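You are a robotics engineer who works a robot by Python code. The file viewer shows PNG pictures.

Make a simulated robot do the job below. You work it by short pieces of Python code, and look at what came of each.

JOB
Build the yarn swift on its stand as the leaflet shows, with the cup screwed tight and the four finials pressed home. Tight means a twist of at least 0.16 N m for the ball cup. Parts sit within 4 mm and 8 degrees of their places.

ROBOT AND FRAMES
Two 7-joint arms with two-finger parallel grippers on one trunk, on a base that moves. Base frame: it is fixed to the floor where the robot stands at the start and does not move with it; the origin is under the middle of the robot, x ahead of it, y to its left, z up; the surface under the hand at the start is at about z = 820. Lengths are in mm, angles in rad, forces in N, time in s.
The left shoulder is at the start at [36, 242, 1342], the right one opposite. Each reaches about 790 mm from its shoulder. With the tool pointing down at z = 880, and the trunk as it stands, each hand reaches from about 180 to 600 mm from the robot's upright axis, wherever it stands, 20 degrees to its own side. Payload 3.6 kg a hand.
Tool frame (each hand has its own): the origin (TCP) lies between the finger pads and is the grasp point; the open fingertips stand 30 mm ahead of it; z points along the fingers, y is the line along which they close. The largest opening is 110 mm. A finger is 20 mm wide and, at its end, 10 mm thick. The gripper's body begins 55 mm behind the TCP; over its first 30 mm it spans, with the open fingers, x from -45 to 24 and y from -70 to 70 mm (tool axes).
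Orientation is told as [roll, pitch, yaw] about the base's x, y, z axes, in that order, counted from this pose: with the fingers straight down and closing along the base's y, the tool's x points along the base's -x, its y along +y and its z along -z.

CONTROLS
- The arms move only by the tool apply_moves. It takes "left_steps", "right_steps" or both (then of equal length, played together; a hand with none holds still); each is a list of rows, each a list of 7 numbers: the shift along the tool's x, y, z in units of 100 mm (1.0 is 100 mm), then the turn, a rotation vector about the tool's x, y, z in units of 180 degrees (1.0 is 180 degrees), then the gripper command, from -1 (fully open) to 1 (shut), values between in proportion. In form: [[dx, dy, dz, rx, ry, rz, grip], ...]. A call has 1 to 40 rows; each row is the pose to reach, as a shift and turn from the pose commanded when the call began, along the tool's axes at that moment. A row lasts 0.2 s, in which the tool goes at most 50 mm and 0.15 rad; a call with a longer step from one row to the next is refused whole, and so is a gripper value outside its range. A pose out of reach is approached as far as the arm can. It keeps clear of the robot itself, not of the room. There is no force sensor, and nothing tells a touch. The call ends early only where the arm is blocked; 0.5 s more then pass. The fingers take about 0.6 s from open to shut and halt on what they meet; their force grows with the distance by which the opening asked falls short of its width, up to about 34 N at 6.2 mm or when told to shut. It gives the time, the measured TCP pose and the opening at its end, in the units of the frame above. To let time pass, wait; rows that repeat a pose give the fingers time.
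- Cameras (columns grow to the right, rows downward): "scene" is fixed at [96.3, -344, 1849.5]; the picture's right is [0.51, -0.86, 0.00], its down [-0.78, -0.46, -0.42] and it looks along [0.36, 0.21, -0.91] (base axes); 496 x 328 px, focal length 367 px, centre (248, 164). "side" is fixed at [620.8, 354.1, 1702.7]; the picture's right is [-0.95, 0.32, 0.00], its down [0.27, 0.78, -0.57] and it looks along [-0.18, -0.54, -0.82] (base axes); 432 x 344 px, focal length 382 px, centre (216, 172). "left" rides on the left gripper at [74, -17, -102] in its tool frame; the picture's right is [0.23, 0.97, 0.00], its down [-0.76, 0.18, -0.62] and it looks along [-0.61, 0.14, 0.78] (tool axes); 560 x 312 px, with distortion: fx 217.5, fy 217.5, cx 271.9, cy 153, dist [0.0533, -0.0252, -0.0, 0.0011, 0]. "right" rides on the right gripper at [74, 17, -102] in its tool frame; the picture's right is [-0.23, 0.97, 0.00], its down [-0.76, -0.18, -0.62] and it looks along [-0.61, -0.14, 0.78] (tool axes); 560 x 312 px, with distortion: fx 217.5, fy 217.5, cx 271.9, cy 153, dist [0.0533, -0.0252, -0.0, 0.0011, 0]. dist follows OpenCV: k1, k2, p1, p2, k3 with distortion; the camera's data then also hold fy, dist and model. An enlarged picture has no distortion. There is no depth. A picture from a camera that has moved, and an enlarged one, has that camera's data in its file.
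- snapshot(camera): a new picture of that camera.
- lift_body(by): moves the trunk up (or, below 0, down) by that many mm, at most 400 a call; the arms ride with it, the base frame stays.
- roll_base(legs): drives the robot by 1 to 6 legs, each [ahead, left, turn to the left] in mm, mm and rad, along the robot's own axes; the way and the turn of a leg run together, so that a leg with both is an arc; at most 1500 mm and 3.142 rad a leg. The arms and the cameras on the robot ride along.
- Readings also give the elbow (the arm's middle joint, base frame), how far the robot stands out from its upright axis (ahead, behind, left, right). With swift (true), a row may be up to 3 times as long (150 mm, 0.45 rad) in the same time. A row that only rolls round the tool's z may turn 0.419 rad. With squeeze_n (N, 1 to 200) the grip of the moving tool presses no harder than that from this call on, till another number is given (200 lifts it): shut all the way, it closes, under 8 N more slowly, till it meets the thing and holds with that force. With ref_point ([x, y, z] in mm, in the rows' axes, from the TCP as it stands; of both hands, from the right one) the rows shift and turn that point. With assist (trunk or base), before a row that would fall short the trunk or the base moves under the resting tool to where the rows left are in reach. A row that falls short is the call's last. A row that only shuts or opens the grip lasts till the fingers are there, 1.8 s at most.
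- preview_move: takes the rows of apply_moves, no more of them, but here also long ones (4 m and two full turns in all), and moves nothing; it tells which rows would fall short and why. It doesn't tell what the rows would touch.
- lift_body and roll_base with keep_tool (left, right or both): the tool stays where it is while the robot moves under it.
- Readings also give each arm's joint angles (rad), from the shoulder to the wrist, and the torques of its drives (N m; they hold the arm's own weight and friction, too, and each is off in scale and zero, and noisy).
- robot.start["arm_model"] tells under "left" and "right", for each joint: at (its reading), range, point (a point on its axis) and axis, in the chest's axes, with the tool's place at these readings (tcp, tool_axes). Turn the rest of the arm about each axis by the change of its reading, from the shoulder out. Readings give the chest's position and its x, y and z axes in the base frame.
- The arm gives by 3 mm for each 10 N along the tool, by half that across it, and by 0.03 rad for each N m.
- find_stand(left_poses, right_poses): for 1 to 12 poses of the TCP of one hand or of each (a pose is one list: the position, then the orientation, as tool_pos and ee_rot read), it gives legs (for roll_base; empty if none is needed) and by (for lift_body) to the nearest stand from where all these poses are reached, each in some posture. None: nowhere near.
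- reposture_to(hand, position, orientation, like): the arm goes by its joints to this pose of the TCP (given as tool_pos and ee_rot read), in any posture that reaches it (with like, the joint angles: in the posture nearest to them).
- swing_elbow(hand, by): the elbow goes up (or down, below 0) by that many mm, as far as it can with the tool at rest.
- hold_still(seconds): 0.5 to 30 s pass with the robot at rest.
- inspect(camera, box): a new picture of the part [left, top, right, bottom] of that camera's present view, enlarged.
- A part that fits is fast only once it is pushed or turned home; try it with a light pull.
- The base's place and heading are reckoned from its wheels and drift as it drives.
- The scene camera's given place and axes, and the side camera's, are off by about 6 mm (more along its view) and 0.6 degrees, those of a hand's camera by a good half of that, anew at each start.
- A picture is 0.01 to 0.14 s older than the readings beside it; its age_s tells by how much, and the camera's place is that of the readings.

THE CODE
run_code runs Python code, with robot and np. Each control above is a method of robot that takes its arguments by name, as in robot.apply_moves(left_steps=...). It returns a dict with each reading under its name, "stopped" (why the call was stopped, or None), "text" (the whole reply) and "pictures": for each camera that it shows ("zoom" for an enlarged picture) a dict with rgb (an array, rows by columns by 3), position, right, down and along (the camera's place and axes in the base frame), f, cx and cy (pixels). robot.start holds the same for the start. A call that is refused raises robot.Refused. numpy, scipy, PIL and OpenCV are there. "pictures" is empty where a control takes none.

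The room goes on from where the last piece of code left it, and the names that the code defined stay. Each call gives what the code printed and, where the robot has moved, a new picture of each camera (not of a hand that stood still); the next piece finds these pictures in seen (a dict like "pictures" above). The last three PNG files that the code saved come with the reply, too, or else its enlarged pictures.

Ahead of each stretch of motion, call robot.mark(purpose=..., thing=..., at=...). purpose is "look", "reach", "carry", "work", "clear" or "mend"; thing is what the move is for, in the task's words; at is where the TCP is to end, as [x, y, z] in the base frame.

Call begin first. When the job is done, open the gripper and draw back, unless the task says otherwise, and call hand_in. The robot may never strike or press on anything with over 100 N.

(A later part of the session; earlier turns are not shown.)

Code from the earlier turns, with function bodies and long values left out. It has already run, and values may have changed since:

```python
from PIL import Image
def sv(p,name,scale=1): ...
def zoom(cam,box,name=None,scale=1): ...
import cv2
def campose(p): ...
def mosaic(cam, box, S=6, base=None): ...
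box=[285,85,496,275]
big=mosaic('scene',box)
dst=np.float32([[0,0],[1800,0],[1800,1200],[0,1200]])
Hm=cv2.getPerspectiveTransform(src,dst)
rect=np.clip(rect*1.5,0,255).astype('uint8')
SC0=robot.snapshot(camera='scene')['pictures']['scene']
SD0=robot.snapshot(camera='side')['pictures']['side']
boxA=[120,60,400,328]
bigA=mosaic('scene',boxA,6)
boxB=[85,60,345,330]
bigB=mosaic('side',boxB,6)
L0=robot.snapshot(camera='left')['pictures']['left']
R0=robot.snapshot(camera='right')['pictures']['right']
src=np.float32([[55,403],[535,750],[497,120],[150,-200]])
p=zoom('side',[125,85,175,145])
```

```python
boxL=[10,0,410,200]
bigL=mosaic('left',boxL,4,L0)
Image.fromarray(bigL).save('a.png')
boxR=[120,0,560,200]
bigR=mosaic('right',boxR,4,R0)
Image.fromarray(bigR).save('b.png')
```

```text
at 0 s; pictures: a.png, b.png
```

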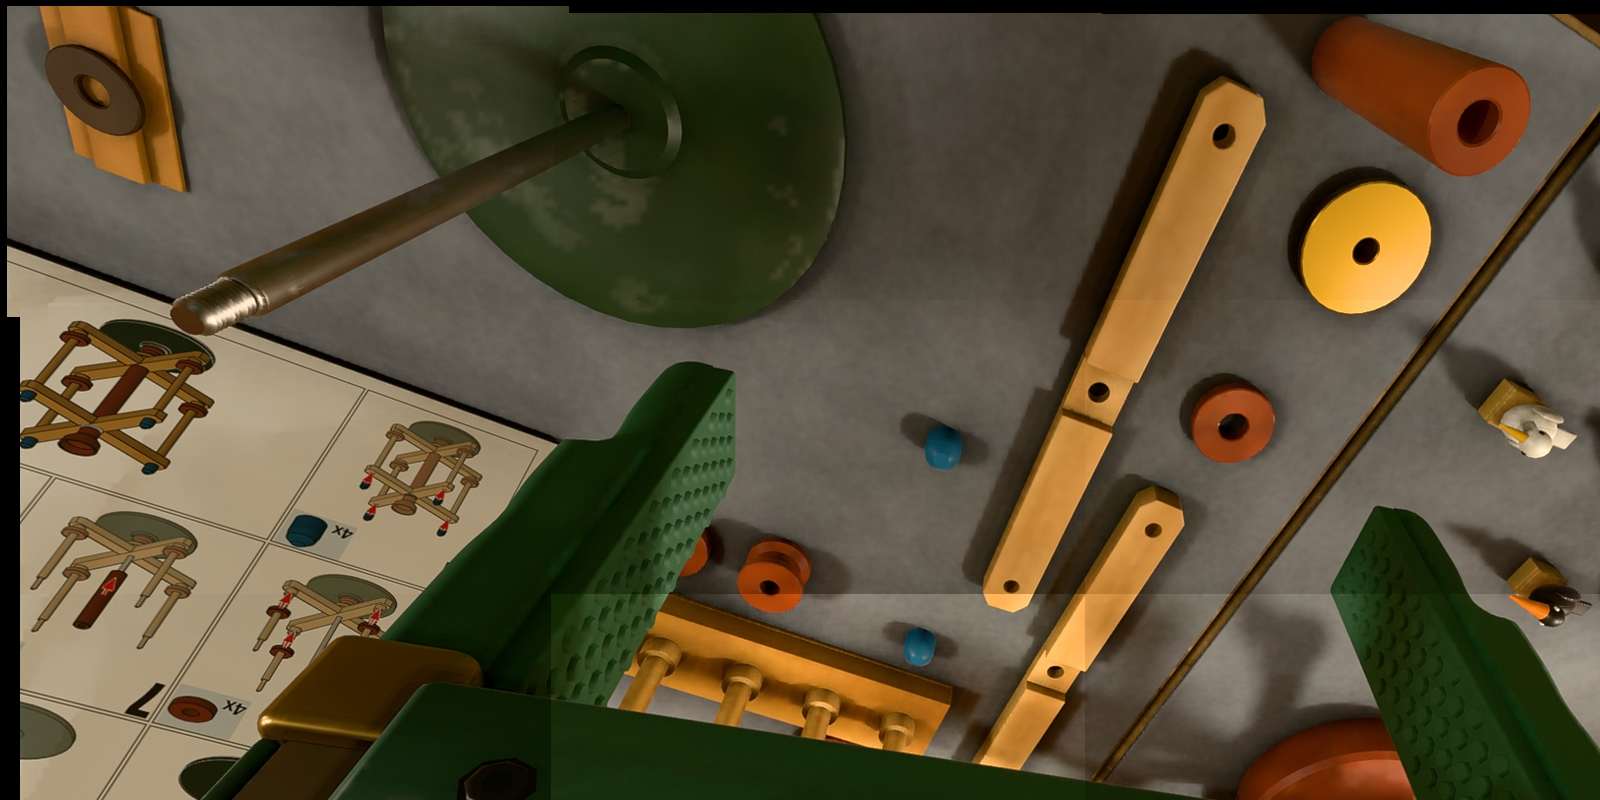

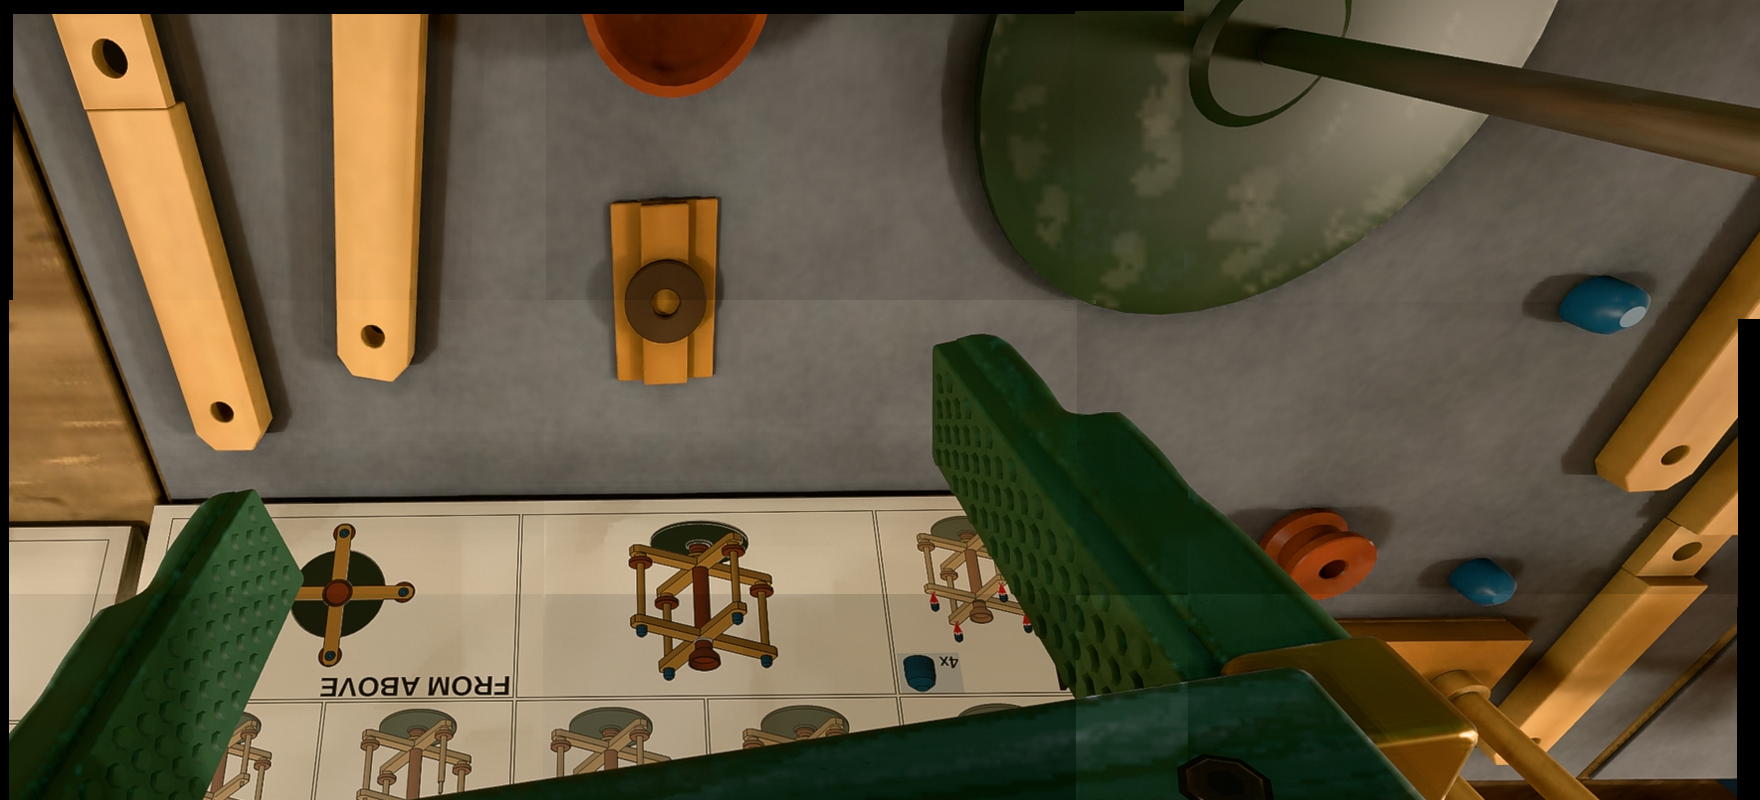

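```python
from scipy.optimize import least_squares
from scipy.spatial.transform import Rotation as Rot
def ortho(R):
    u,s,vt=np.linalg.svd(R); return u@vt
VIEWS={}; OBS=[]
def addview(name,cam,p):
    C,R=campose(p); VIEWS[name]=dict(cam=cam,C=C,R=ortho(R),f=p['f'],cx=p['cx'],cy=p['cy'])
def addobs(view,box,S,d,sig=1.5):
    for k,(u,v) in d.items(): OBS.append((view,k,box[0]+(u+.5)/S,box[1]+(v+.5)/S,sig/S))
addview('sc','scene',SC0);addview('sd','side',SD0);addview('L0','left',L0);addview('R0','right',R0)
addobs('sc',boxA,6,dict(A1=(298,752),A2=(627,414),B1=(463,437),Bc=(628,298),B2=(781,152),C1=(979,1565),Cc=(1203,1380),D2=(1579,1259),spool=(870,482),ring1=(967,552),ring2=(942,250),ring4=(930,1363),brass=(207,637),sleeve=(118,668),top=(763,727),cup=(1065,1210),washer=(1193,1055),P1=(829,82),P2=(909,139),P3=(990,197),P4=(1074,258),F1=(763,357),F2=(636,563),F3=(263,877)))
addobs('sd',boxB,6,dict(A1=(1246,1161),Ac=(941,1219),A2=(629,1263),B1=(821,1383),Bc=(493,1427),B2=(155,1460),C1=(1136,275),Cc=(897,261),C2=(661,247),D1=(1045,127),Dc=(821,145),D2=(593,162),spool=(481,977),ring1=(458,876),ring2=(131,1195),ring3=(1003,1391),ring4=(1067,390),brass=(1260,1380),sleeve=(1451,1098),top=(953,384),cup=(904,355),washer=(700,415),P4=(213,682),P3=(210,797),P2=(207,920),P1=(203,1052),F1=(439,1202),F2=(768,1084),F3=(1362,1056)))
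addobs('L0',boxL,4,dict(A1=(1224,135),Ac=(1098,391),A2=(1011,586),B1=(1153,530),Bc=(1055,672),spool=(769,587),ring3=(1233,426),brass=(1366,250),sleeve=(1480,121),top=(188,318),washer=(93,90)))
addobs('R0',boxR,4,dict(Dc=(110,58),D2=(222,411),C2=(373,335),washer=(665,301),spool=(1333,569),A2=(1675,455),Bc=(1686,551),F2=(1633,317)))
CAMS=['scene','side','left','right']
CAL={c:np.zeros(6) for c in CAMS}
def corr(v,cal=None):
    d=(cal or CAL)[v['cam']]
    R=Rot.from_rotvec(d[3:]).as_matrix()@v['R']; C=v['C']+v['R'].T@d[:3]
    return C,R
def proj(v,X,cal=None):
    C,R=corr(v,cal); q=(np.asarray(X,float)-C)@R.T
    return np.stack([v['cx']+v['f']*q[...,0]/q[...,2],v['cy']+v['f']*q[...,1]/q[...,2]],-1)
def ray(v,u,w,cal=None):
    C,R=corr(v,cal); d=R.T@np.array([(u-v['cx'])/v['f'],(w-v['cy'])/v['f'],1]); return C,d/np.linalg.norm(d)
def onz(v,u,w,z):
    C,d=ray(v,u,w); return C+d*(z-C[2])/d[2]
def tri(rays):
    A=np.zeros((3,3));b=np.zeros(3)
    for C,d in rays:
        M=np.eye(3)-np.outer(d,d);A+=M;b+=M@C
    return np.linalg.solve(A,b)
names=sorted({o[1] for o in OBS}); names=[n for n in names if sum(o[1]==n for o in OBS)>1]
X0={n:tri([ray(VIEWS[o[0]],o[2],o[3]) for o in OBS if o[1]==n]) for n in names}
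def res(x):
    cal={c:x[6*i:6*i+6] for i,c in enumerate(CAMS)}
    P={n:x[24+3*i:27+3*i] for i,n in enumerate(names)}
    r=[]
    for v,n,u,w,s in OBS:
        if n in P: r+=list((proj(VIEWS[v],P[n],cal)-[u,w])/s)
    for c in CAMS:
        k=1 if c in('scene','side') else .55
        r+=list(cal[c][:3]/(np.array([4,4,7])*k))+list(cal[c][3:]/(0.007*k))
    zs=np.array([P[n][2] for n in ['A1','A2','B1','B2','C1','C2','D2','Cc','Dc']]); r+=list((zs-zs.mean())/0.3)
    zs=np.array([P[n][2] for n in ['P1','P2','P3','P4']]); r+=list((zs-zs.mean())/0.5)
    zs=np.array([P[n][2] for n in ['ring1','ring2','ring3','ring4']]); r+=list((zs-zs.mean())/0.3)
    return np.array(r)
x0=np.concatenate([np.zeros(24)]+[X0[n] for n in names])
s=least_squares(res,x0,x_scale='jac',loss='soft_l1')
for i,c in enumerate(CAMS): CAL[c]=s.x[6*i:6*i+6]; print(c,CAL[c][:3].round(1),np.degrees(CAL[c][3:]).round(2))
P={n:s.x[24+3*i:27+3*i] for i,n in enumerate(names)}
for n in names: print(n,P[n].round(1),[ (o[0],((proj(VIEWS[o[0]],P[n])-o[2:4])*1.5/o[4]).round(1).tolist()) for o in OBS if o[1]==n])
print(robot.start['pictures']['left']['position'],robot.start['left_tool_pos'])
```

```text
scene [-1.9 -3.3 -3.2] [-0.41  0.34 -0.28]
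side [-0.9 -1.9 -4.3] [-0.09 -0.23  0.15]
left [-1.2 -3.3 -2.4] [ 0.02  0.29 -0.09]
right [1.5 0.4 4.7] [ 0.06 -0.06  0.25]
A1 [324.8  72.  834. ] [('sc', [0.1, 0.3]), ('sd', [0.1, 0.5]), ('L0', [-0.4, 0.0])]
A2 [572.8  32.8 834. ] [('sc', [0.6, -0.1]), ('sd', [0.2, 0.1]), ('L0', [0.1, 0.4]), ('R0', [-0.0, -0.3])]
Ac [448.6  52.1 825.4] [('sd', [-0.2, -0.1]), ('L0', [0.3, -0.1])]
B1 [517.  101.3 834. ] [('sc', [0.1, -0.5]), ('sd', [0.1, -0.2]), ('L0', [0.1, -0.2])]
B2 [762.3  48.6 834. ] [('sc', [-0.8, -0.0]), ('sd', [-0.3, -0.4])]
Bc [639.8  74.7 825.7] [('sc', [0.2, 0.0]), ('sd', [-0.1, 0.0]), ('L0', [0.0, -0.2]), ('R0', [0.1, -0.0])]
C1 [ 167.  -396.1  834. ] [('sc', [0.2, -0.1]), ('sd', [0.2, 0.1])]
C2 [ 398.1 -494.8  834. ] [('sd', [0.1, 0.6]), ('R0', [-0.3, 0.1])]
Cc [ 282.8 -445.9  834. ] [('sc', [-0.1, -0.0]), ('sd', [-0.1, -0.1])]
D2 [ 414.5 -569.   834. ] [('sc', [-0.6, 0.4]), ('sd', [-0.5, -0.0]), ('R0', [-0.2, 0.3])]
Dc [ 291.7 -542.9  834. ] [('sd', [-0.5, -0.9]), ('R0', [0.4, -0.3])]
F1 [637.3 -13.6 838.9] [('sc', [0.1, -0.1]), ('sd', [0.1, 0.0])]
F2 [497.5 -19.7 839.1] [('sc', [0.2, -0.6]), ('sd', [0.4, -0.0]), ('R0', [-0.2, -0.1])]
F3 [261.8  47.  839.6] [('sc', [-1.0, 0.3]), ('sd', [-0.8, -0.2])]
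P1 [ 695.9  -17.7 1008. ] [('sc', [0.4, 0.1]), ('sd', [0.1, 0.3])]
P2 [ 685.5  -66.8 1007.9] [('sc', [-0.4, 0.1]), ('sd', [-0.2, -0.2])]
P3 [ 675.3 -115.6 1008. ] [('sc', [-0.1, 0.2]), ('sd', [-0.2, 0.0])]
P4 [ 664.8 -164.7 1007.9] [('sc', [-0.1, -0.3]), ('sd', [0.0, -0.3])]
brass [355.3 152.5 826.5] [('sc', [0.8, -0.2]), ('sd', [0.8, 0.2]), ('L0', [-0.1, 0.1])]
cup [ 312.1 -359.6  860.3] [('sc', [0.4, -0.2]), ('sd', [0.4, 0.1])]
ring1 [ 593.8 -162.1  827.1] [('sc', [-0.5, 0.6]), ('sd', [-0.6, -0.0])]
ring2 [754.1 -61.  827.1] [('sc', [0.4, -0.1]), ('sd', [0.2, 0.2])]
ring3 [451.  124.6 827.1] [('sd', [0.0, -0.2]), ('L0', [0.2, 0.2])]
ring4 [ 229.5 -338.8  827.1] [('sc', [0.2, -0.2]), ('sd', [0.3, -0.0])]
sleeve [289.1 114.2 959.6] [('sc', [-0.6, 0.2]), ('sd', [-0.3, -0.1]), ('L0', [-0.1, 0.1])]
spool [ 596.8 -102.   843.9] [('sc', [-0.1, -0.1]), ('sd', [0.1, 0.1]), ('L0', [-0.3, 0.3]), ('R0', [-0.1, -0.3])]
top [ 373.7 -170.5 1061.8] [('sc', [-0.0, -0.6]), ('sd', [-0.3, -0.2]), ('L0', [0.1, -0.4])]
washer [ 412.5 -379.7  829.7] [('sc', [0.5, 0.5]), ('sd', [0.9, 0.6]), ('L0', [-0.1, -0.1]), ('R0', [0.4, 0.9])]
[ 276.3  -12.2 1237.4] [348.7, 3.5, 1134.5]
at 0 s; pictures: none, as the robot has not moved
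```

```python
R_DOWN=np.diag([-1.,1,-1])
def rpy2R(e): return Rot.from_euler('xyz',e).as_matrix()@R_DOWN
def R2rpy(R): return Rot.from_matrix(R@R_DOWN.T).as_euler('xyz')
st=robot.start
for h,vn,box in (('left','L0',boxL),('right','R0',boxR)):
    T=np.array(st[h+'_tool_pos']);R=rpy2R(st[h+'_ee_rot'])
    print(h,'cam in tool',R.T@(VIEWS[vn]['C']-T), (VIEWS[vn]['R']@R).round(4))
    for sx in(-10,10):
        for sy in(-55,55):
            X=T+R@[sx,sy,30]
            print(sx,sy,((proj(VIEWS[vn],X)-box[:2])*4).round(0),'sc',((proj(VIEWS['sc'],X)-boxA[:2])*6).round(0),'sd',((proj(VIEWS['sd'],X)-boxB[:2])*6).round(0))
def A(u,v,z): return onz(VIEWS['sc'],boxA[0]+u/6,boxA[1]+v/6,z).round(1)
def B(u,v,z): return onz(VIEWS['sd'],boxB[0]+u/6,boxB[1]+v/6,z).round(1)
def AB(a,b): return tri([ray(VIEWS['sc'],boxA[0]+(a[0]+.5)/6,boxA[1]+(a[1]+.5)/6),ray(VIEWS['sd'],boxB[0]+(b[0]+.5)/6,boxB[1]+(b[1]+.5)/6)]).round(1)
print('table corner',AB((2,703),(1555,1503)), A(745,50,817),B(1135,88,817),A(900,1608,817))
print('leaflet',AB((1298,191),(54,403)),AB((1014,682),(535,751)),B(497,120,820))
print('rack',AB((755,289),(370,1293)),AB((1036,505),(361,849)))
```

```text
left cam in tool [  72.50286378  -15.80281968 -102.81179715] [[ 0.2278  0.9737 -0.0027]
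 [-0.7609  0.1763 -0.6245]
 [-0.6076  0.1443  0.781 ]]
-10 -55 [728. 475.] sc [473. 570.] sd [1133.  542.]
-10 55 [1319.  589.] sc [238. 444.] sd [1277.  810.]
10 -55 [728. 368.] sc [443. 611.] sd [1188.  527.]
10 55 [1366.  501.] sc [208. 483.] sd [1336.  793.]
right cam in tool [  73.1          17.09799142 -102.017149  ] [[-2.279e-01  9.737e-01 -4.000e-04]
 [-7.624e-01 -1.787e-01 -6.220e-01]
 [-6.057e-01 -1.415e-01  7.830e-01]]
-10 -55 [318. 576.] sc [1412. 1098.] sd [727. -29.]
-10 55 [936. 456.] sc [1143.  953.] sd [808. 132.]
10 -55 [268. 483.] sc [1390. 1145.] sd [770. -38.]
10 55 [937. 340.] sc [1120.  997.] sd [852. 122.]
table corner [271.4 226.8 820.4] [827.1 110.8 817. ] [  99.  -547.4  817. ] [ 136.  -375.4  817. ]
leaflet [ 691.6 -247.2 1083.5] [ 543.6 -217.3  821.9] [ 453.  -634.1  820. ]
rack [672.3  13.  838.1] [ 630.8 -182.2  838.4]
at 0 s; pictures: none, as the robot has not moved
```

```python
def tiltR(yaw,th):
    # fingers lean toward heading yaw by th; camera on the low/rear side
    return Rot.from_euler('z',yaw,degrees=True).as_matrix()@Rot.from_euler('y',-th,degrees=True).as_matrix()@R_DOWN
print(tiltR(0,45).round(2),R2rpy(tiltR(0,45)))
def pose(T,R): return [float(x) for x in T]+[float(x) for x in R2rpy(R)]
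tests={'spoolL':('left',[585,-95,855],tiltR(-30,45)),'spoolR':('right',[585,-105,855],tiltR(15,45)),'ring2L':('left',[754,-50,850],tiltR(-90,45)),'ring2Lv':('left',[754,-61,850],tiltR(0,0)),'P1L':('left',[696,-18,1000],tiltR(0,0)),'P4R':('right',[665,-165,1000],tiltR(0,0)),'BL':('left',[600,83,850],tiltR(-12,0)),'cupR':('right',[374,-170,1100],tiltR(0,0))}
for k,(h,T,R) in tests.items():
    r=robot.find_stand(**{h+'_poses':[pose(T,R)]}); print(k,r['text'])
print(r)
```

```text
[[-0.71  0.    0.71]
 [ 0.    1.    0.  ]
 [-0.71  0.   -0.71]] [ 0.         -0.78539816  0.        ]
spoolL legs: []
by: -300.0
spoolR legs: []
by: -100.0
ring2L legs: [[75.0, 0.0, 0.0], [0.0, 0.0, -1.047]]
by: -200.0
ring2Lv legs: [[75.0, 0.0, 0.0], [0.0, 0.0, -1.047]]
by: -200.0
P1L legs: [[75.0, -75.0, 0.0], [0.0, 0.0, -0.524]]
by: -100.0
P4R legs: [[75.0, 0.0, 0.0], [0.0, 0.0, 0.262]]
by: -100.0
BL legs: [[75.0, 0.0, 0.0]]
by: -200.0
cupR legs: []
by: 0.0
{'stopped': None, 'text': 'legs: []\nby: 0.0', 'legs': [], 'by': 0.0, 'pictures': {}}
at 0 s; pictures: scene, side
```

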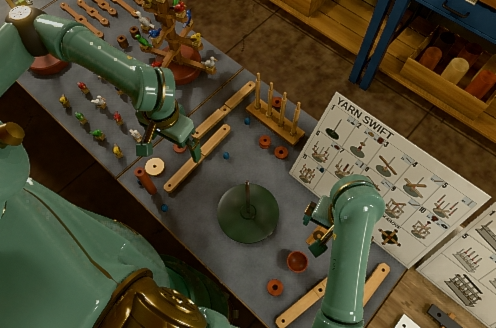

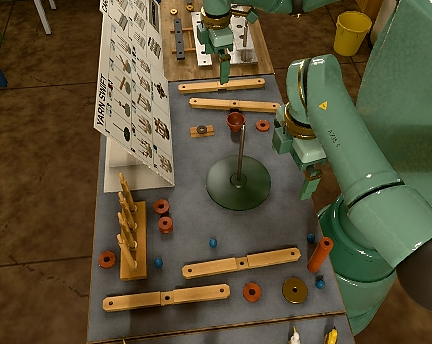

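```python
b1=mosaic('scene',[0,0,496,328],3); Image.fromarray(np.clip(b1*1.6,0,255).astype('uint8')).save('a.png')
b2=mosaic('side',[0,0,432,344],3); Image.fromarray(np.clip(b2*1.4,0,255).astype('uint8')).save('b.png')
AM=robot.start['arm_model']
def fk_chest(h,q,full=False):
    m=AM[h]; R=np.eye(3); t=np.zeros(3); pts=[];axs=[]
    for i in range(7):
        a=np.array(m['axis'][i]);a=a/np.linalg.norm(a);p=np.array(m['point'][i])
        pts.append(R@p+t);axs.append(R@a)
        Ri=Rot.from_rotvec(a*(q[i]-m['at'][i])).as_matrix()
        t=R@(p-Ri@p)+t; R=R@Ri
    T=R@np.array(m['tcp'])+t; Rt=R@ortho(np.array(m['tool_axes']).T)
    return (T,Rt,np.array(pts),np.array(axs)) if full else (T,Rt)
for h in('left','right'):
    T,Rt,pts,axs=fk_chest(h,np.zeros(7),True);print(h,T.round(0),Rt.round(2),pts.round(0),axs.round(2),sep='\n')
```

```text
left
[  20.  242. -790.]
[[-1. -0.  0.]
 [-0.  1. -0.]
 [-0. -0. -1.]]
[[  20.  174.    0.]
 [  20.  242.    0.]
 [  20.  242.  -93.]
 [  49.  242. -312.]
 [  20.  242. -404.]
 [  20.  242. -600.]
 [  20.  242. -655.]]
[[ 0.   -1.    0.  ]
 [ 1.    0.    0.  ]
 [-0.    0.    1.  ]
 [-0.   -1.    0.  ]
 [-0.    0.    1.  ]
 [-0.   -0.87  0.5 ]
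 [-0.    0.    1.  ]]
right
[  20. -242. -790.]
[[-1. -0.  0.]
 [-0.  1. -0.]
 [-0. -0. -1.]]
[[  20. -174.    0.]
 [  19. -241.    0.]
 [  20. -242.  -93.]
 [  49. -242. -312.]
 [  20. -242. -404.]
 [  20. -242. -600.]
 [  20. -242. -655.]]
[[ 0.   -1.    0.  ]
 [-1.    0.   -0.  ]
 [ 0.   -0.   -1.  ]
 [ 0.   -1.    0.  ]
 [ 0.   -0.   -1.  ]
 [ 0.   -0.87 -0.5 ]
 [ 0.   -0.   -1.  ]]
at 0 s; pictures: a.png, b.png
```

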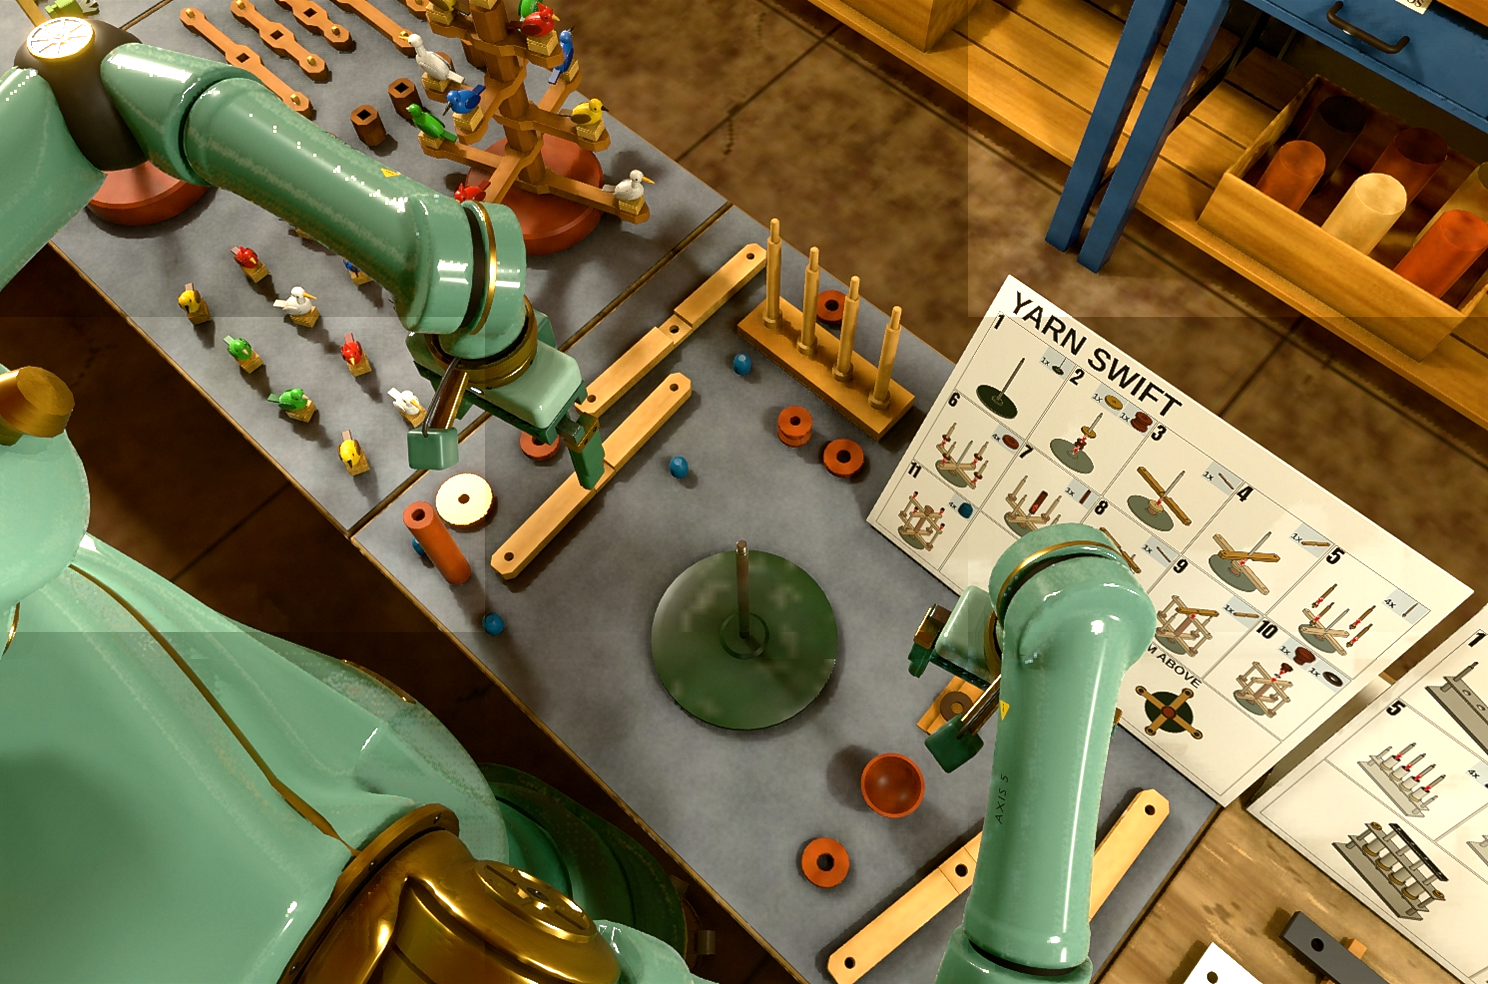

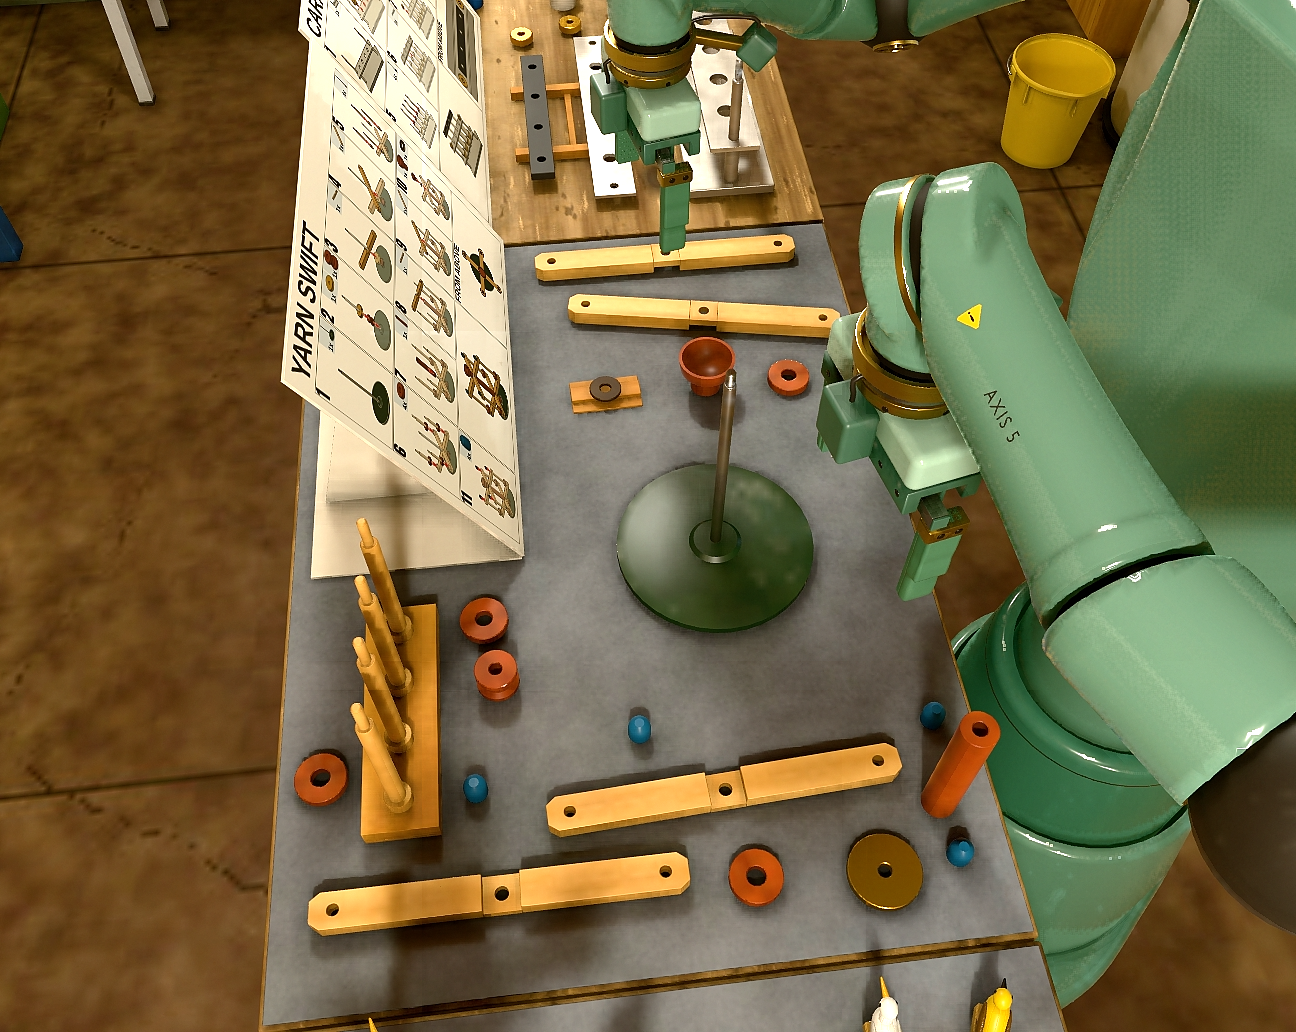

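```python
from scipy.ndimage import map_coordinates, gaussian_filter
SIZE={'scene':(496,328),'side':(432,344),'left':(560,312),'right':(560,312)}
def mkview(cam,p):
    C,R=campose(p); return dict(cam=cam,C=C,R=ortho(R),f=p['f'],cx=p['cx'],cy=p['cy'],rgb=np.array(p['rgb']))
def baseview(cam): return mkview(cam,robot.snapshot(camera=cam)['pictures'][cam])
def zv(cam,X,S=6,bv=None):
    bv=bv or baseview(cam); u,v=proj(bv,X); W,H=SIZE[cam]; w,h=W/S,H/S
    x0=int(np.clip(u-w/2,0,W-w-1));y0=int(np.clip(v-h/2,0,H-h-1))
    return mkview(cam,zoom(cam,[x0,y0,x0+round(w),y0+round(h)]))
def basis(n):
    n=np.array(n,float);n/=np.linalg.norm(n);a=np.cross([0,1,0],n);a/=np.linalg.norm(a);return a,np.cross(n,a),n
def circ(c,r,n=(0,0,1),a=None):
    a=np.linspace(0,2*np.pi,73) if a is None else a
    e1,e2,_=basis(n);return np.array(c,float)+r*(np.cos(a)[:,None]*e1+np.sin(a)[:,None]*e2)
def draw(v,polys,k=2,center=None,half=None,gain=1.0,col=(0,255,255)):
    im=v['rgb'];x0=y0=0
    if center is not None:
        u,w=proj(v,center);x0=int(u-half);y0=int(w-half)
        im=cv2.copyMakeBorder(im,400,400,400,400,cv2.BORDER_CONSTANT)[max(0,y0+400):y0+400+2*half,max(0,x0+400):x0+400+2*half]
        if im.shape[:2]!=(2*half,2*half): im=np.zeros((2*half,2*half,3),np.uint8)
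    im=cv2.resize(im,None,fx=k,fy=k,interpolation=cv2.INTER_CUBIC);im=np.clip(im*float(gain),0,255).astype('uint8')
    for pl in polys:
        pl=np.atleast_2d(pl);uv=(proj(v,pl)-[x0,y0])*k-.5
        if len(pl)==1: cv2.drawMarker(im,tuple(int(round(x)) for x in uv[0]),(255,0,255),cv2.MARKER_CROSS,9,1)
        elif len(pl)>20:
            for q in uv[::2]: cv2.circle(im,tuple(int(x*16) for x in q),12,col,-1,cv2.LINE_AA,4)
        else: cv2.polylines(im,[(uv*16).astype(np.int32)],False,col,1,cv2.LINE_AA,4)
    return im
def sheet(ims,name,cols=3):
    h=max(i.shape[0] for i in ims);w=max(i.shape[1] for i in ims);rows=(len(ims)+cols-1)//cols
    out=np.zeros((rows*h,min(cols,len(ims))*w,3),np.uint8)
    for i,im in enumerate(ims): out[i//cols*h:i//cols*h+im.shape[0],i%cols*w:i%cols*w+im.shape[1]]=im
    Image.fromarray(out).save(name)
def edgesearch(v,uv,nn,rng):
    if 'sm' not in v: v['sm']=gaussian_filter(np.sqrt(v['rgb'].astype(float)+4)*16,(.7,.7,0))
    t=np.arange(-rng,rng+.01,.25);pts=uv[:,None,:]+t[None,:,None]*nn[:,None,:]-.5
    pr=np.stack([map_coordinates(v['sm'][...,c],[pts[...,1],pts[...,0]],order=1,mode='nearest') for c in range(3)],-1)
    g=np.linalg.norm(np.gradient(gaussian_filter(pr,(0,1.5,0),mode='nearest'),axis=1),axis=-1)*4
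    i=np.argmax(g*np.exp(-.5*(t/rng)**2),1);ar=np.arange(len(i))
    ok=(i>0)&(i<len(t)-1);i=np.clip(i,1,len(t)-2)
    a,b,c=g[ar,i-1],g[ar,i],g[ar,i+1];d=np.clip(.5*(a-c)/np.minimum(a-2*b+c,-1e-6),-1,1)
    H,W=v['rgb'].shape[:2];ok&=(uv[:,0]>rng+2)&(uv[:,0]<W-rng-2)&(uv[:,1]>rng+2)&(uv[:,1]<H-rng-2)&(b>2.5)
    return uv+(t[i]+d*.25)[:,None]*nn,ok,b
def fitmodel(views,model,x0,prior,rngs=(5,3,2),verbose=False):
    # model(x,v)-> list of 3D polylines (edges); prior: sigma per parameter
    x0=np.array(x0,float);x=x0.copy();prior=np.array(prior,float)
    for rng in rngs:
        data=[]
        for v in views:
            for j,pl in enumerate(model(x,v)):
                uv=proj(v,pl);tg=np.gradient(uv,axis=0);tg/=np.linalg.norm(tg,axis=1)[:,None]+1e-9;nn=tg[:,::-1]*[1,-1]
                e,ok,b=edgesearch(v,uv,nn,rng*v.get('rk',1));data.append((e,nn,ok*np.minimum(1,b/10)))
        def f(x):
            r=[];i=0
            for v in views:
                for pl in model(x,v):
                    e,nn,w=data[i];i+=1;r.append(((proj(v,pl)-e)*nn).sum(1)*w/v.get('rk',1))
            return np.concatenate(r+[(x-x0)/prior*.5])
        s=least_squares(f,x,loss='cauchy',f_scale=.4);x=s.x
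    if verbose: print('  med res',np.median(abs(s.fun)).round(2),'n',int(sum((d[2]>0).sum() for d in data)),'/',len(s.fun))
    return x
def sil(v,p0,p1,r,n=15):
    C,_=corr(v);p0=np.array(p0,float);p1=np.array(p1,float);a=(p1-p0)/np.linalg.norm(p1-p0)
    d=C-p0;d-=a*(d@a);L=np.linalg.norm(d);d/=L;s=np.cross(a,d);c=r/L;t=np.linspace(0,1,n)[:,None]
    return [p0+(p1-p0)*t+r*(c*d+sg*np.sqrt(1-c*c)*s) for sg in(-1,1)]
def arc(v,c,r,near=True,span=75,n=(0,0,1),N=25):
    C,_=corr(v);e1,e2,_=basis(n);d=C-np.array(c);a0=np.arctan2(d@e2,d@e1)+(0 if near else np.pi)
    return circ(c,r,n,a0+np.radians(np.linspace(-span,span,N)))
BV={c:baseview(c) for c in CAMS}
ims=[];Z={}
for n,cams,ri,ro in [('spool',['scene','side','left','right'],6.5,19),('brass',['scene','side','left'],6,30),('ring1',['scene','side'],8.5,23),('ring4',['scene','side'],8.5,23),('sleeve',['scene','side','left'],6.5,15),('washer',['side','left','right'],6.5,18),('Ac',['side','left'],6,None),('A1',['scene','side','left'],5,None),('A2',['scene','side','left','right'],5,None),('Cc',['scene','side'],6,None),('cup',['scene','side'],27,31)]:
    vs=[zv(c,P[n],6,BV[c]) for c in cams];Z[n]=vs
    md=(lambda x,v:[circ(x[:3],x[3]),arc(v,x[:3],x[4],False,110)]) if ro else (lambda x,v:[circ(x[:3],x[3])])
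    x=fitmodel(vs,md,list(P[n])+[ri,ro or 0],[1,1,1,3,3],(6,3,2));print(n,x.round(2))
    ims.append(draw(vs[1],md(x,vs[1]),2,P[n],90,1.2))
sheet(ims,'a.png',4)
```

```text
spool [ 597.17 -101.94  843.35    5.41   17.99]
brass [355.47 152.45 825.94   5.51  28.93]
ring1 [ 593.95 -162.21  826.62    7.6    21.  ]
ring4 [ 229.22 -339.15  826.81    7.49   21.01]
sleeve [288.95 114.13 958.95   5.75  13.86]
washer [ 412.98 -379.94  829.58    5.5    16.04]
Ac [448.84  52.18 826.5    5.47   0.  ]
A1 [325.05  71.94 834.77   4.67   0.  ]
A2 [572.69  32.51 833.96   4.7    0.  ]
Cc [ 282.72 -445.75  834.17    5.45    0.  ]
cup [ 312.24 -359.51  860.55   28.11   28.08]
at 0 s; pictures: a.png
```

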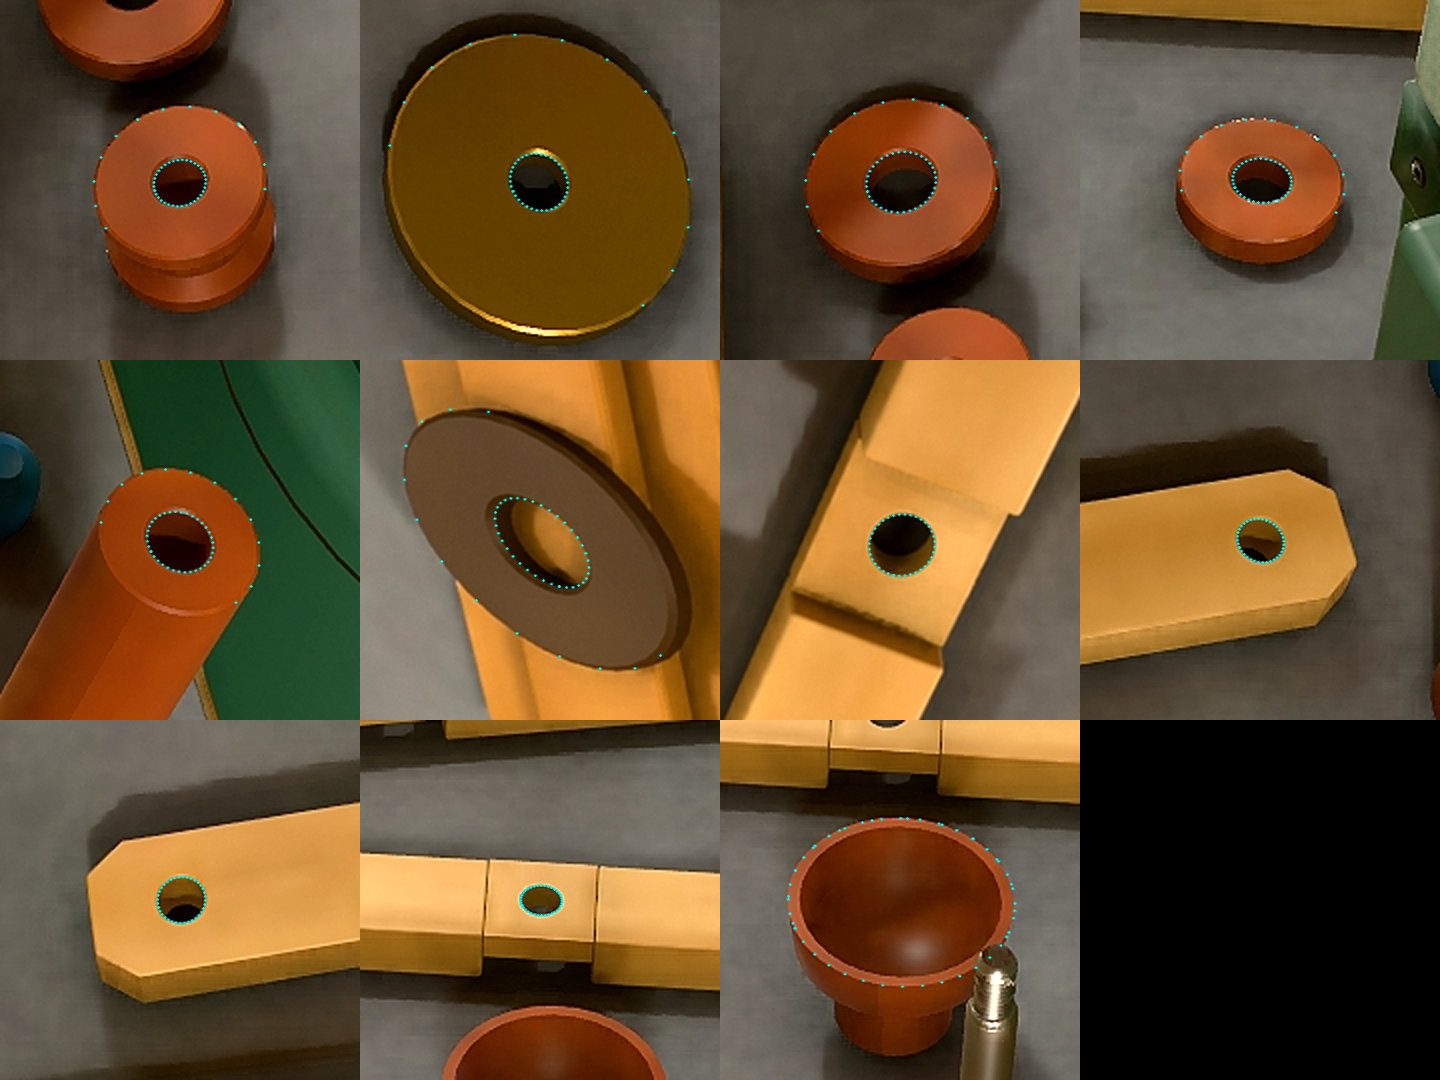

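```python
top=P['top']
vs=[zv(c,top-[0,0,25],6,BV[c]) for c in ['scene','side','left']]
md=lambda x,v: sil(v,[x[0],x[1],1000],[x[0],x[1],1040],x[2])+sil(v,[x[0],x[1],1050],[x[0],x[1],1058],x[3],5)
x=fitmodel(vs,md,[top[0],top[1],5,4],[2,2,2,2],verbose=True);print('spindle',x)
ims=[draw(v,md(x,v)+[circ([x[0],x[1],1061.8],3.2),circ([x[0],x[1],1046],5)],3,top-[0,0,10],85,1.3) for v in vs]
vs2=[zv(c,[top[0],top[1],850],6,BV[c]) for c in ['scene','side','left','right']]
md2=lambda x,v: sil(v,[x[0],x[1],845],[x[0],x[1],900],x[2])+[arc(v,[x[0],x[1],x[3]],x[4],True,100)]
x2=fitmodel(vs2,md2,[top[0],top[1],5,832,20],[2,2,2,4,4],(8,4,2),verbose=True);print('spindle foot',x2)
ims+=[draw(v,md2(x2,v),2,[top[0],top[1],835],128,1.8) for v in vs2[:3]]
sheet(ims,'a.png',3)
p1=P['P1'];vs=[zv(c,p1-[0,0,40],6,BV[c]) for c in ['scene','side']]
md=lambda x,v: sil(v,[x[0],x[1],930],[x[0],x[1],972],x[2])+sil(v,[x[0],x[1],988],[x[0],x[1],1004],x[3],8)
x=fitmodel(vs,md,[p1[0],p1[1],7,4],[2,2,2,2],verbose=True);print('peg',x)
ims=[draw(v,md(x,v)+[circ([x[0],x[1],980],x[2]),[[x[0],x[1],1009]]],4,p1-[0,0,15],64,1.1) for v in vs]
vs=[zv(c,[x[0],x[1],845],6,BV[c]) for c in ['scene','side','left']]
ims+=[draw(v,[circ([x[0],x[1],838],11),circ([x[0],x[1],848],11)],4,[x[0],x[1],843],64,1.2) for v in vs[:2]]
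f2=P['F2'];vs=[zv(c,f2,6,BV[c]) for c in CAMS]
ims+=[draw(v,[circ([f2[0],f2[1],818],9),circ([f2[0],f2[1],832],9),[f2]],4,f2-[0,0,8],64,1.3) for v in vs]
sheet(ims,'b.png',4)
```

```text
med res 0.22 n 120 / 124
spindle [ 373.90579659 -170.49240799    4.94999878    3.89327012]
  med res 0.3 n 207 / 225
spindle foot [ 373.55004981 -171.26152477    4.91716459  834.57352846   20.04320469]
  med res 0.15 n 92 / 96
peg [696.74472866 -17.50244532   7.03122195   4.03374486]
at 0 s; pictures: a.png
```

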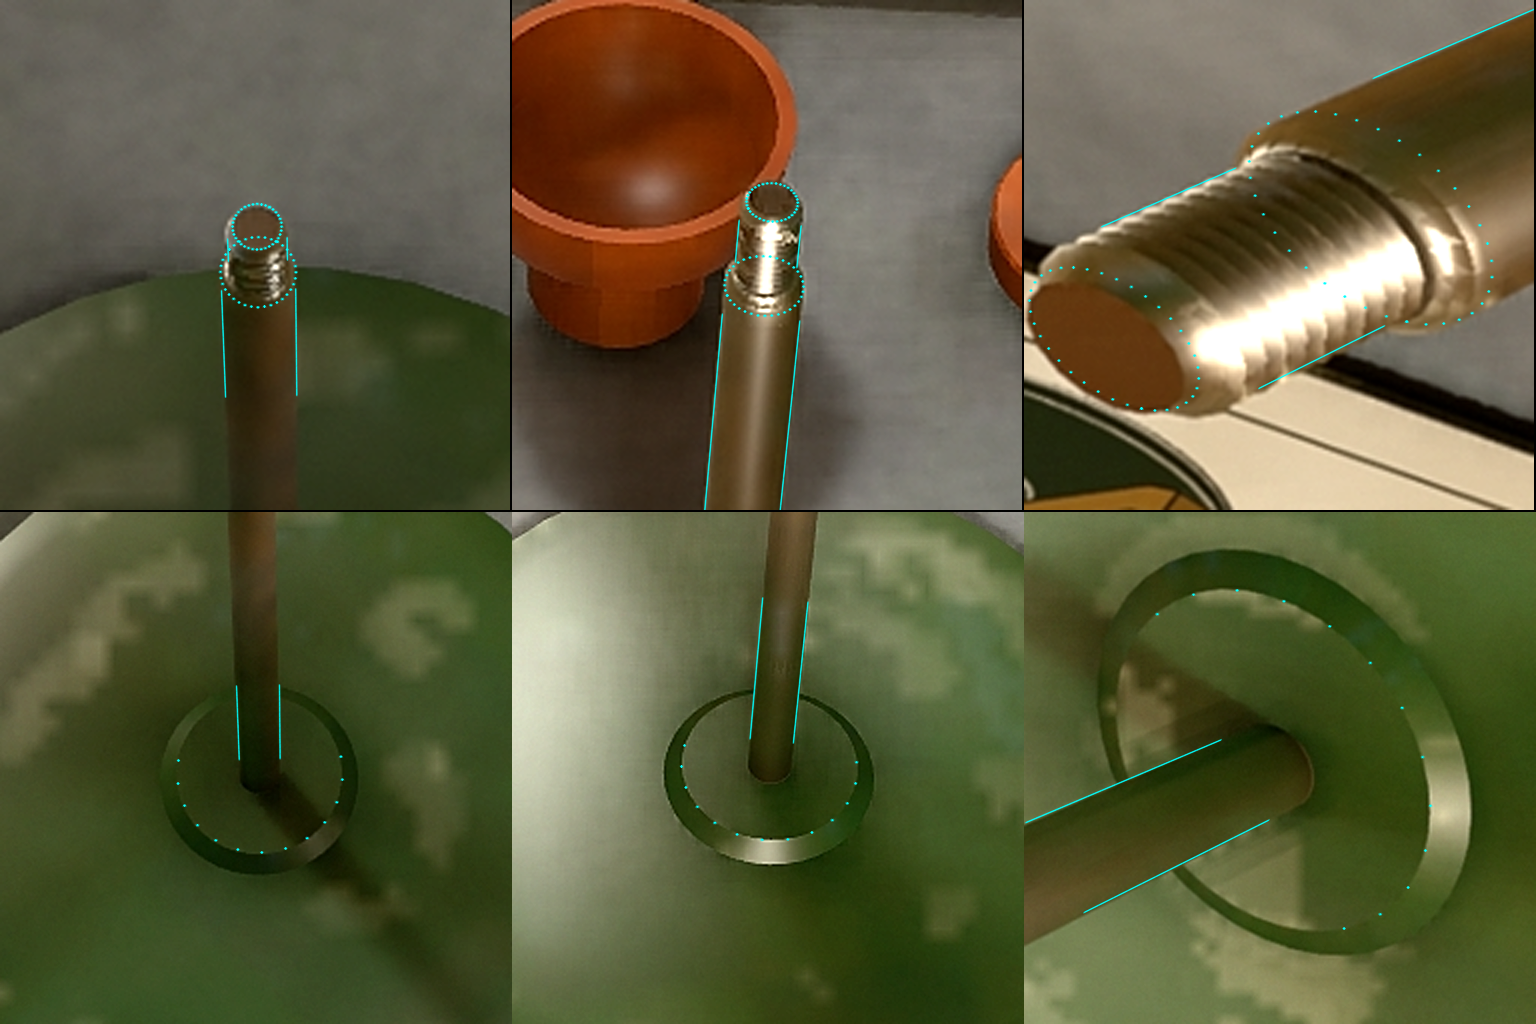

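View /workdir/runs/start0/b.png

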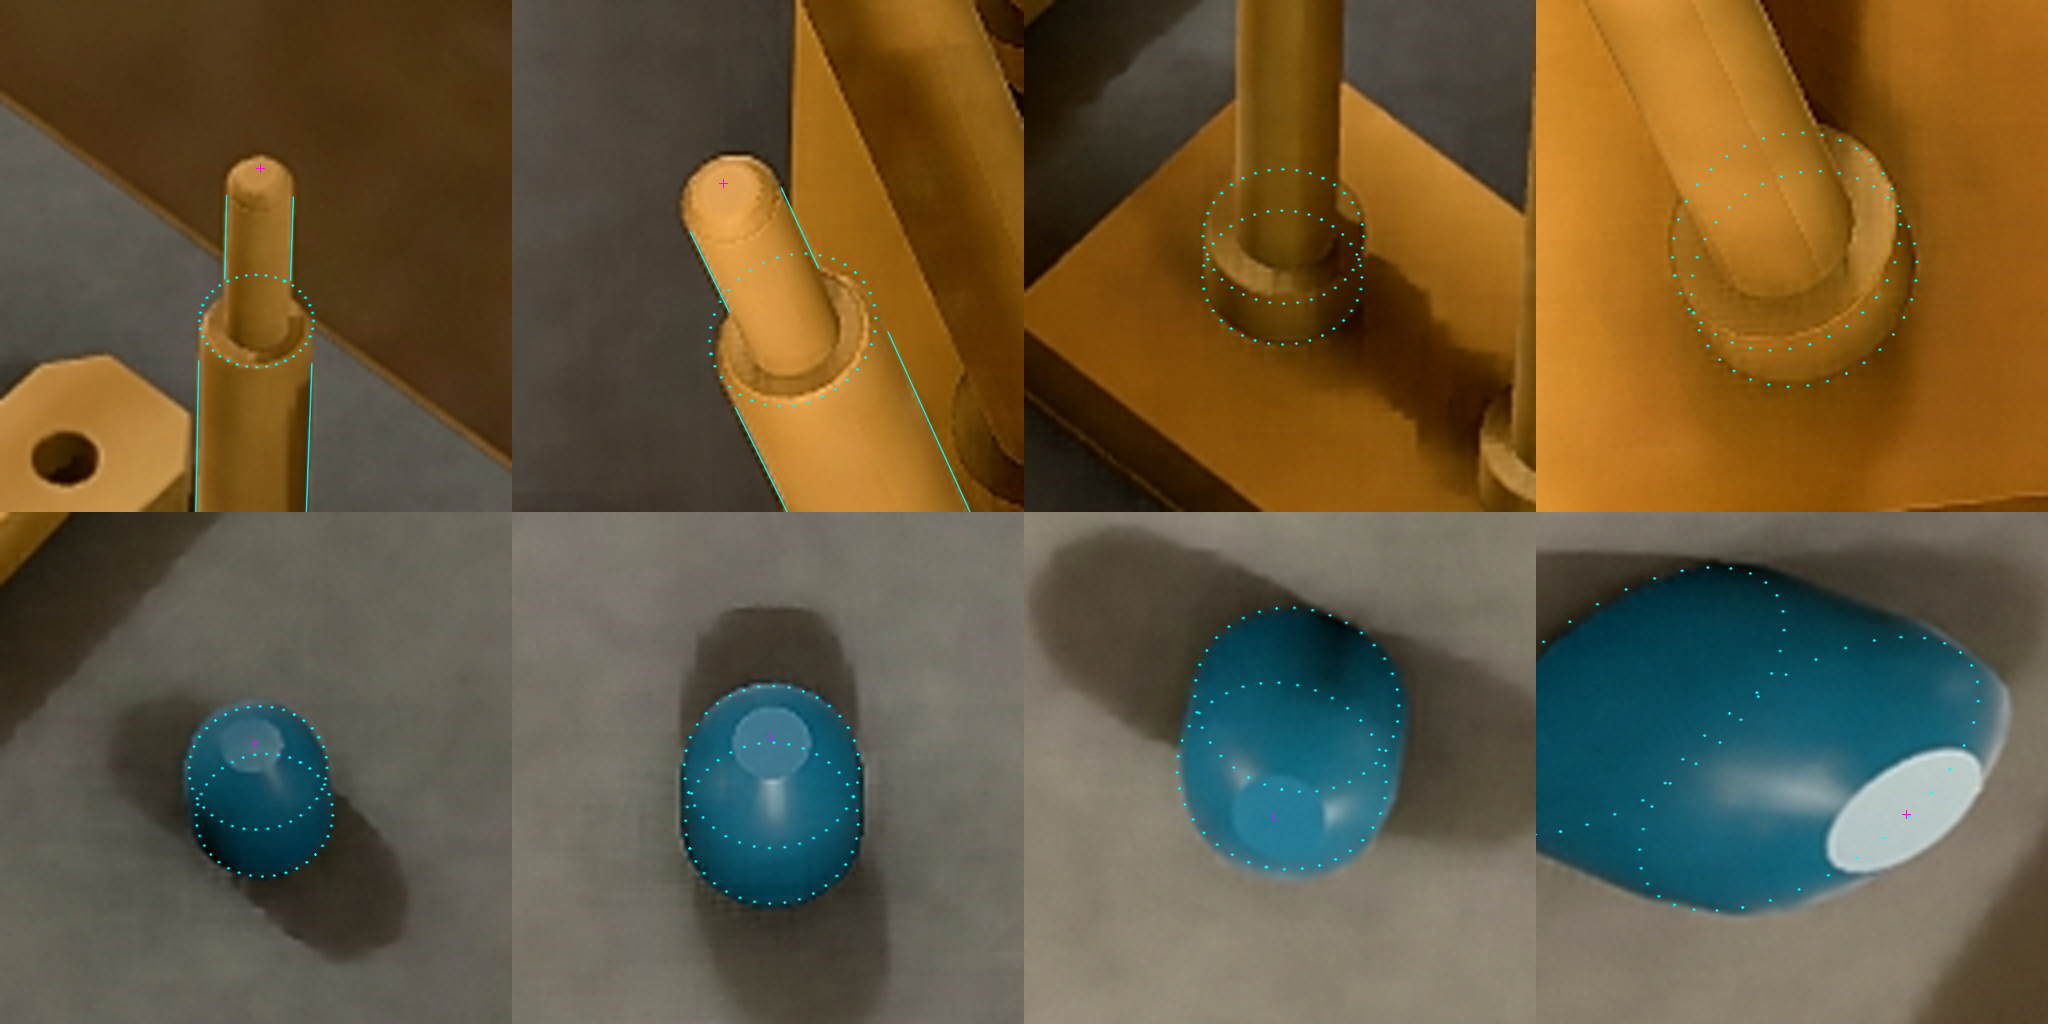

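```python
def ik(h,T,R,q0,iters=60):
    lo,hi=np.array(AM[h]['range']).T;q=np.array(q0,float)
    for it in range(iters):
        t,r,pts,axs=fk_fast(h,q)
        e=np.concatenate([(T-t)/300,cv2.Rodrigues(R@r.T)[0].ravel()])
        if np.linalg.norm(e)<3e-4: return q,True
        J=np.vstack([np.cross(axs,t-pts).T/300,axs.T])
        w=np.clip(np.minimum(q-lo,hi-q)/.4,.05,1)
        dq=w*(J.T@np.linalg.solve((J*w)@J.T+1e-3*np.eye(6),e));m=abs(dq).max()
        q=np.clip(q+dq*min(1,.4/m),lo+.02,hi-.02)
    return q,False
_M={h:(np.array(AM[h]['axis'])/np.linalg.norm(AM[h]['axis'],axis=1)[:,None],np.array(AM[h]['point']),np.array(AM[h]['at']),np.array(AM[h]['tcp']),ortho(np.array(AM[h]['tool_axes']).T)) for h in AM}
def fk_fast(h,q):
    ax,pt,at,tc,ta=_M[h];R=np.eye(3);t=np.zeros(3);pts=np.zeros((7,3));axs=np.zeros((7,3))
    for i in range(7):
        pts[i]=R@pt[i]+t;axs[i]=R@ax[i];Ri=cv2.Rodrigues(ax[i]*(q[i]-at[i]))[0]
        t=R@(pt[i]-Ri@pt[i])+t;R=R@Ri
    return R@tc+t,R@ta,pts,axs
def rowsfor(T0,R0,poses,grips):
    return [list(map(float,np.concatenate([R0.T@(np.array(T)-T0)/100,Rot.from_matrix(R0.T@R).as_rotvec()/np.pi,[g]]))) for (T,R),g in zip(poses,grips)]
CMD={h:(np.array(st[h+'_tool_pos']),rpy2R(st[h+'_ee_rot'])) for h in('left','right')}
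def pv(h,poses):
    r=robot.preview_move(**{h+'_steps':rowsfor(*CMD[h],poses,[-1]*len(poses))});return r
r=pv('right',[([363,-300,1150],tiltR(0,20)),([585,-105,1000],tiltR(15,45)),([585,-105,855],tiltR(15,45))]);print(r)
print(pv('left',[([500,0,1100],tiltR(-20,20)),([585,-95,1000],tiltR(-30,45)),([585,-95,855],tiltR(-30,45))])['text'])
print(pv('right',[([363,-300,1150],tiltR(0,20)),([740,-63,1000],tiltR(15,45)),([740,-63,850],tiltR(15,45))])['text'])
print(pv('right',[([363,-300,1150],tiltR(0,20)),([696,-18,1000],tiltR(15,45))])['text'])
print(pv('right',[([363,-300,1150],tiltR(0,20)),([665,-165,1000],tiltR(15,45))])['text'])
print(pv('left',[([600,83,1000],tiltR(-12,30)),([600,83,850],tiltR(-12,30))])['text'])
```

```text
{'stopped': None, 'text': "right hand would fall short: row 3 (row 3: the arm would meet the robot's body; short by 62.0 mm and 0.0 rad; another posture of the arm reaches the last pose; with assist the robot looks for a place from which the rows are in reach)", 'right hand would fall short': "row 3 (row 3: the arm would meet the robot's body; short by 62.0 mm and 0.0 rad; another posture of the arm reaches the last pose; with assist the robot looks for a place from which the rows are in reach)", 'pictures': {}}
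left hand would fall short: row 3 (row 3: joint 2 at its end (1 is at the shoulder); short by 29.0 mm and 0.0 rad; the last pose is in reach with the trunk moved by -100.0 mm; with assist the robot looks for a place from which the rows are in reach)
right hand would fall short: row 2, 3 (row 2: the arm is stretched; short by 27.0 mm and 0.035 rad; the last pose is in reach with the trunk moved by -250.0 mm; with assist the robot looks for a place from which the rows are in reach)
every row is in reach
every row is in reach
every row is in reach
at 0 s; pictures: scene, side
```

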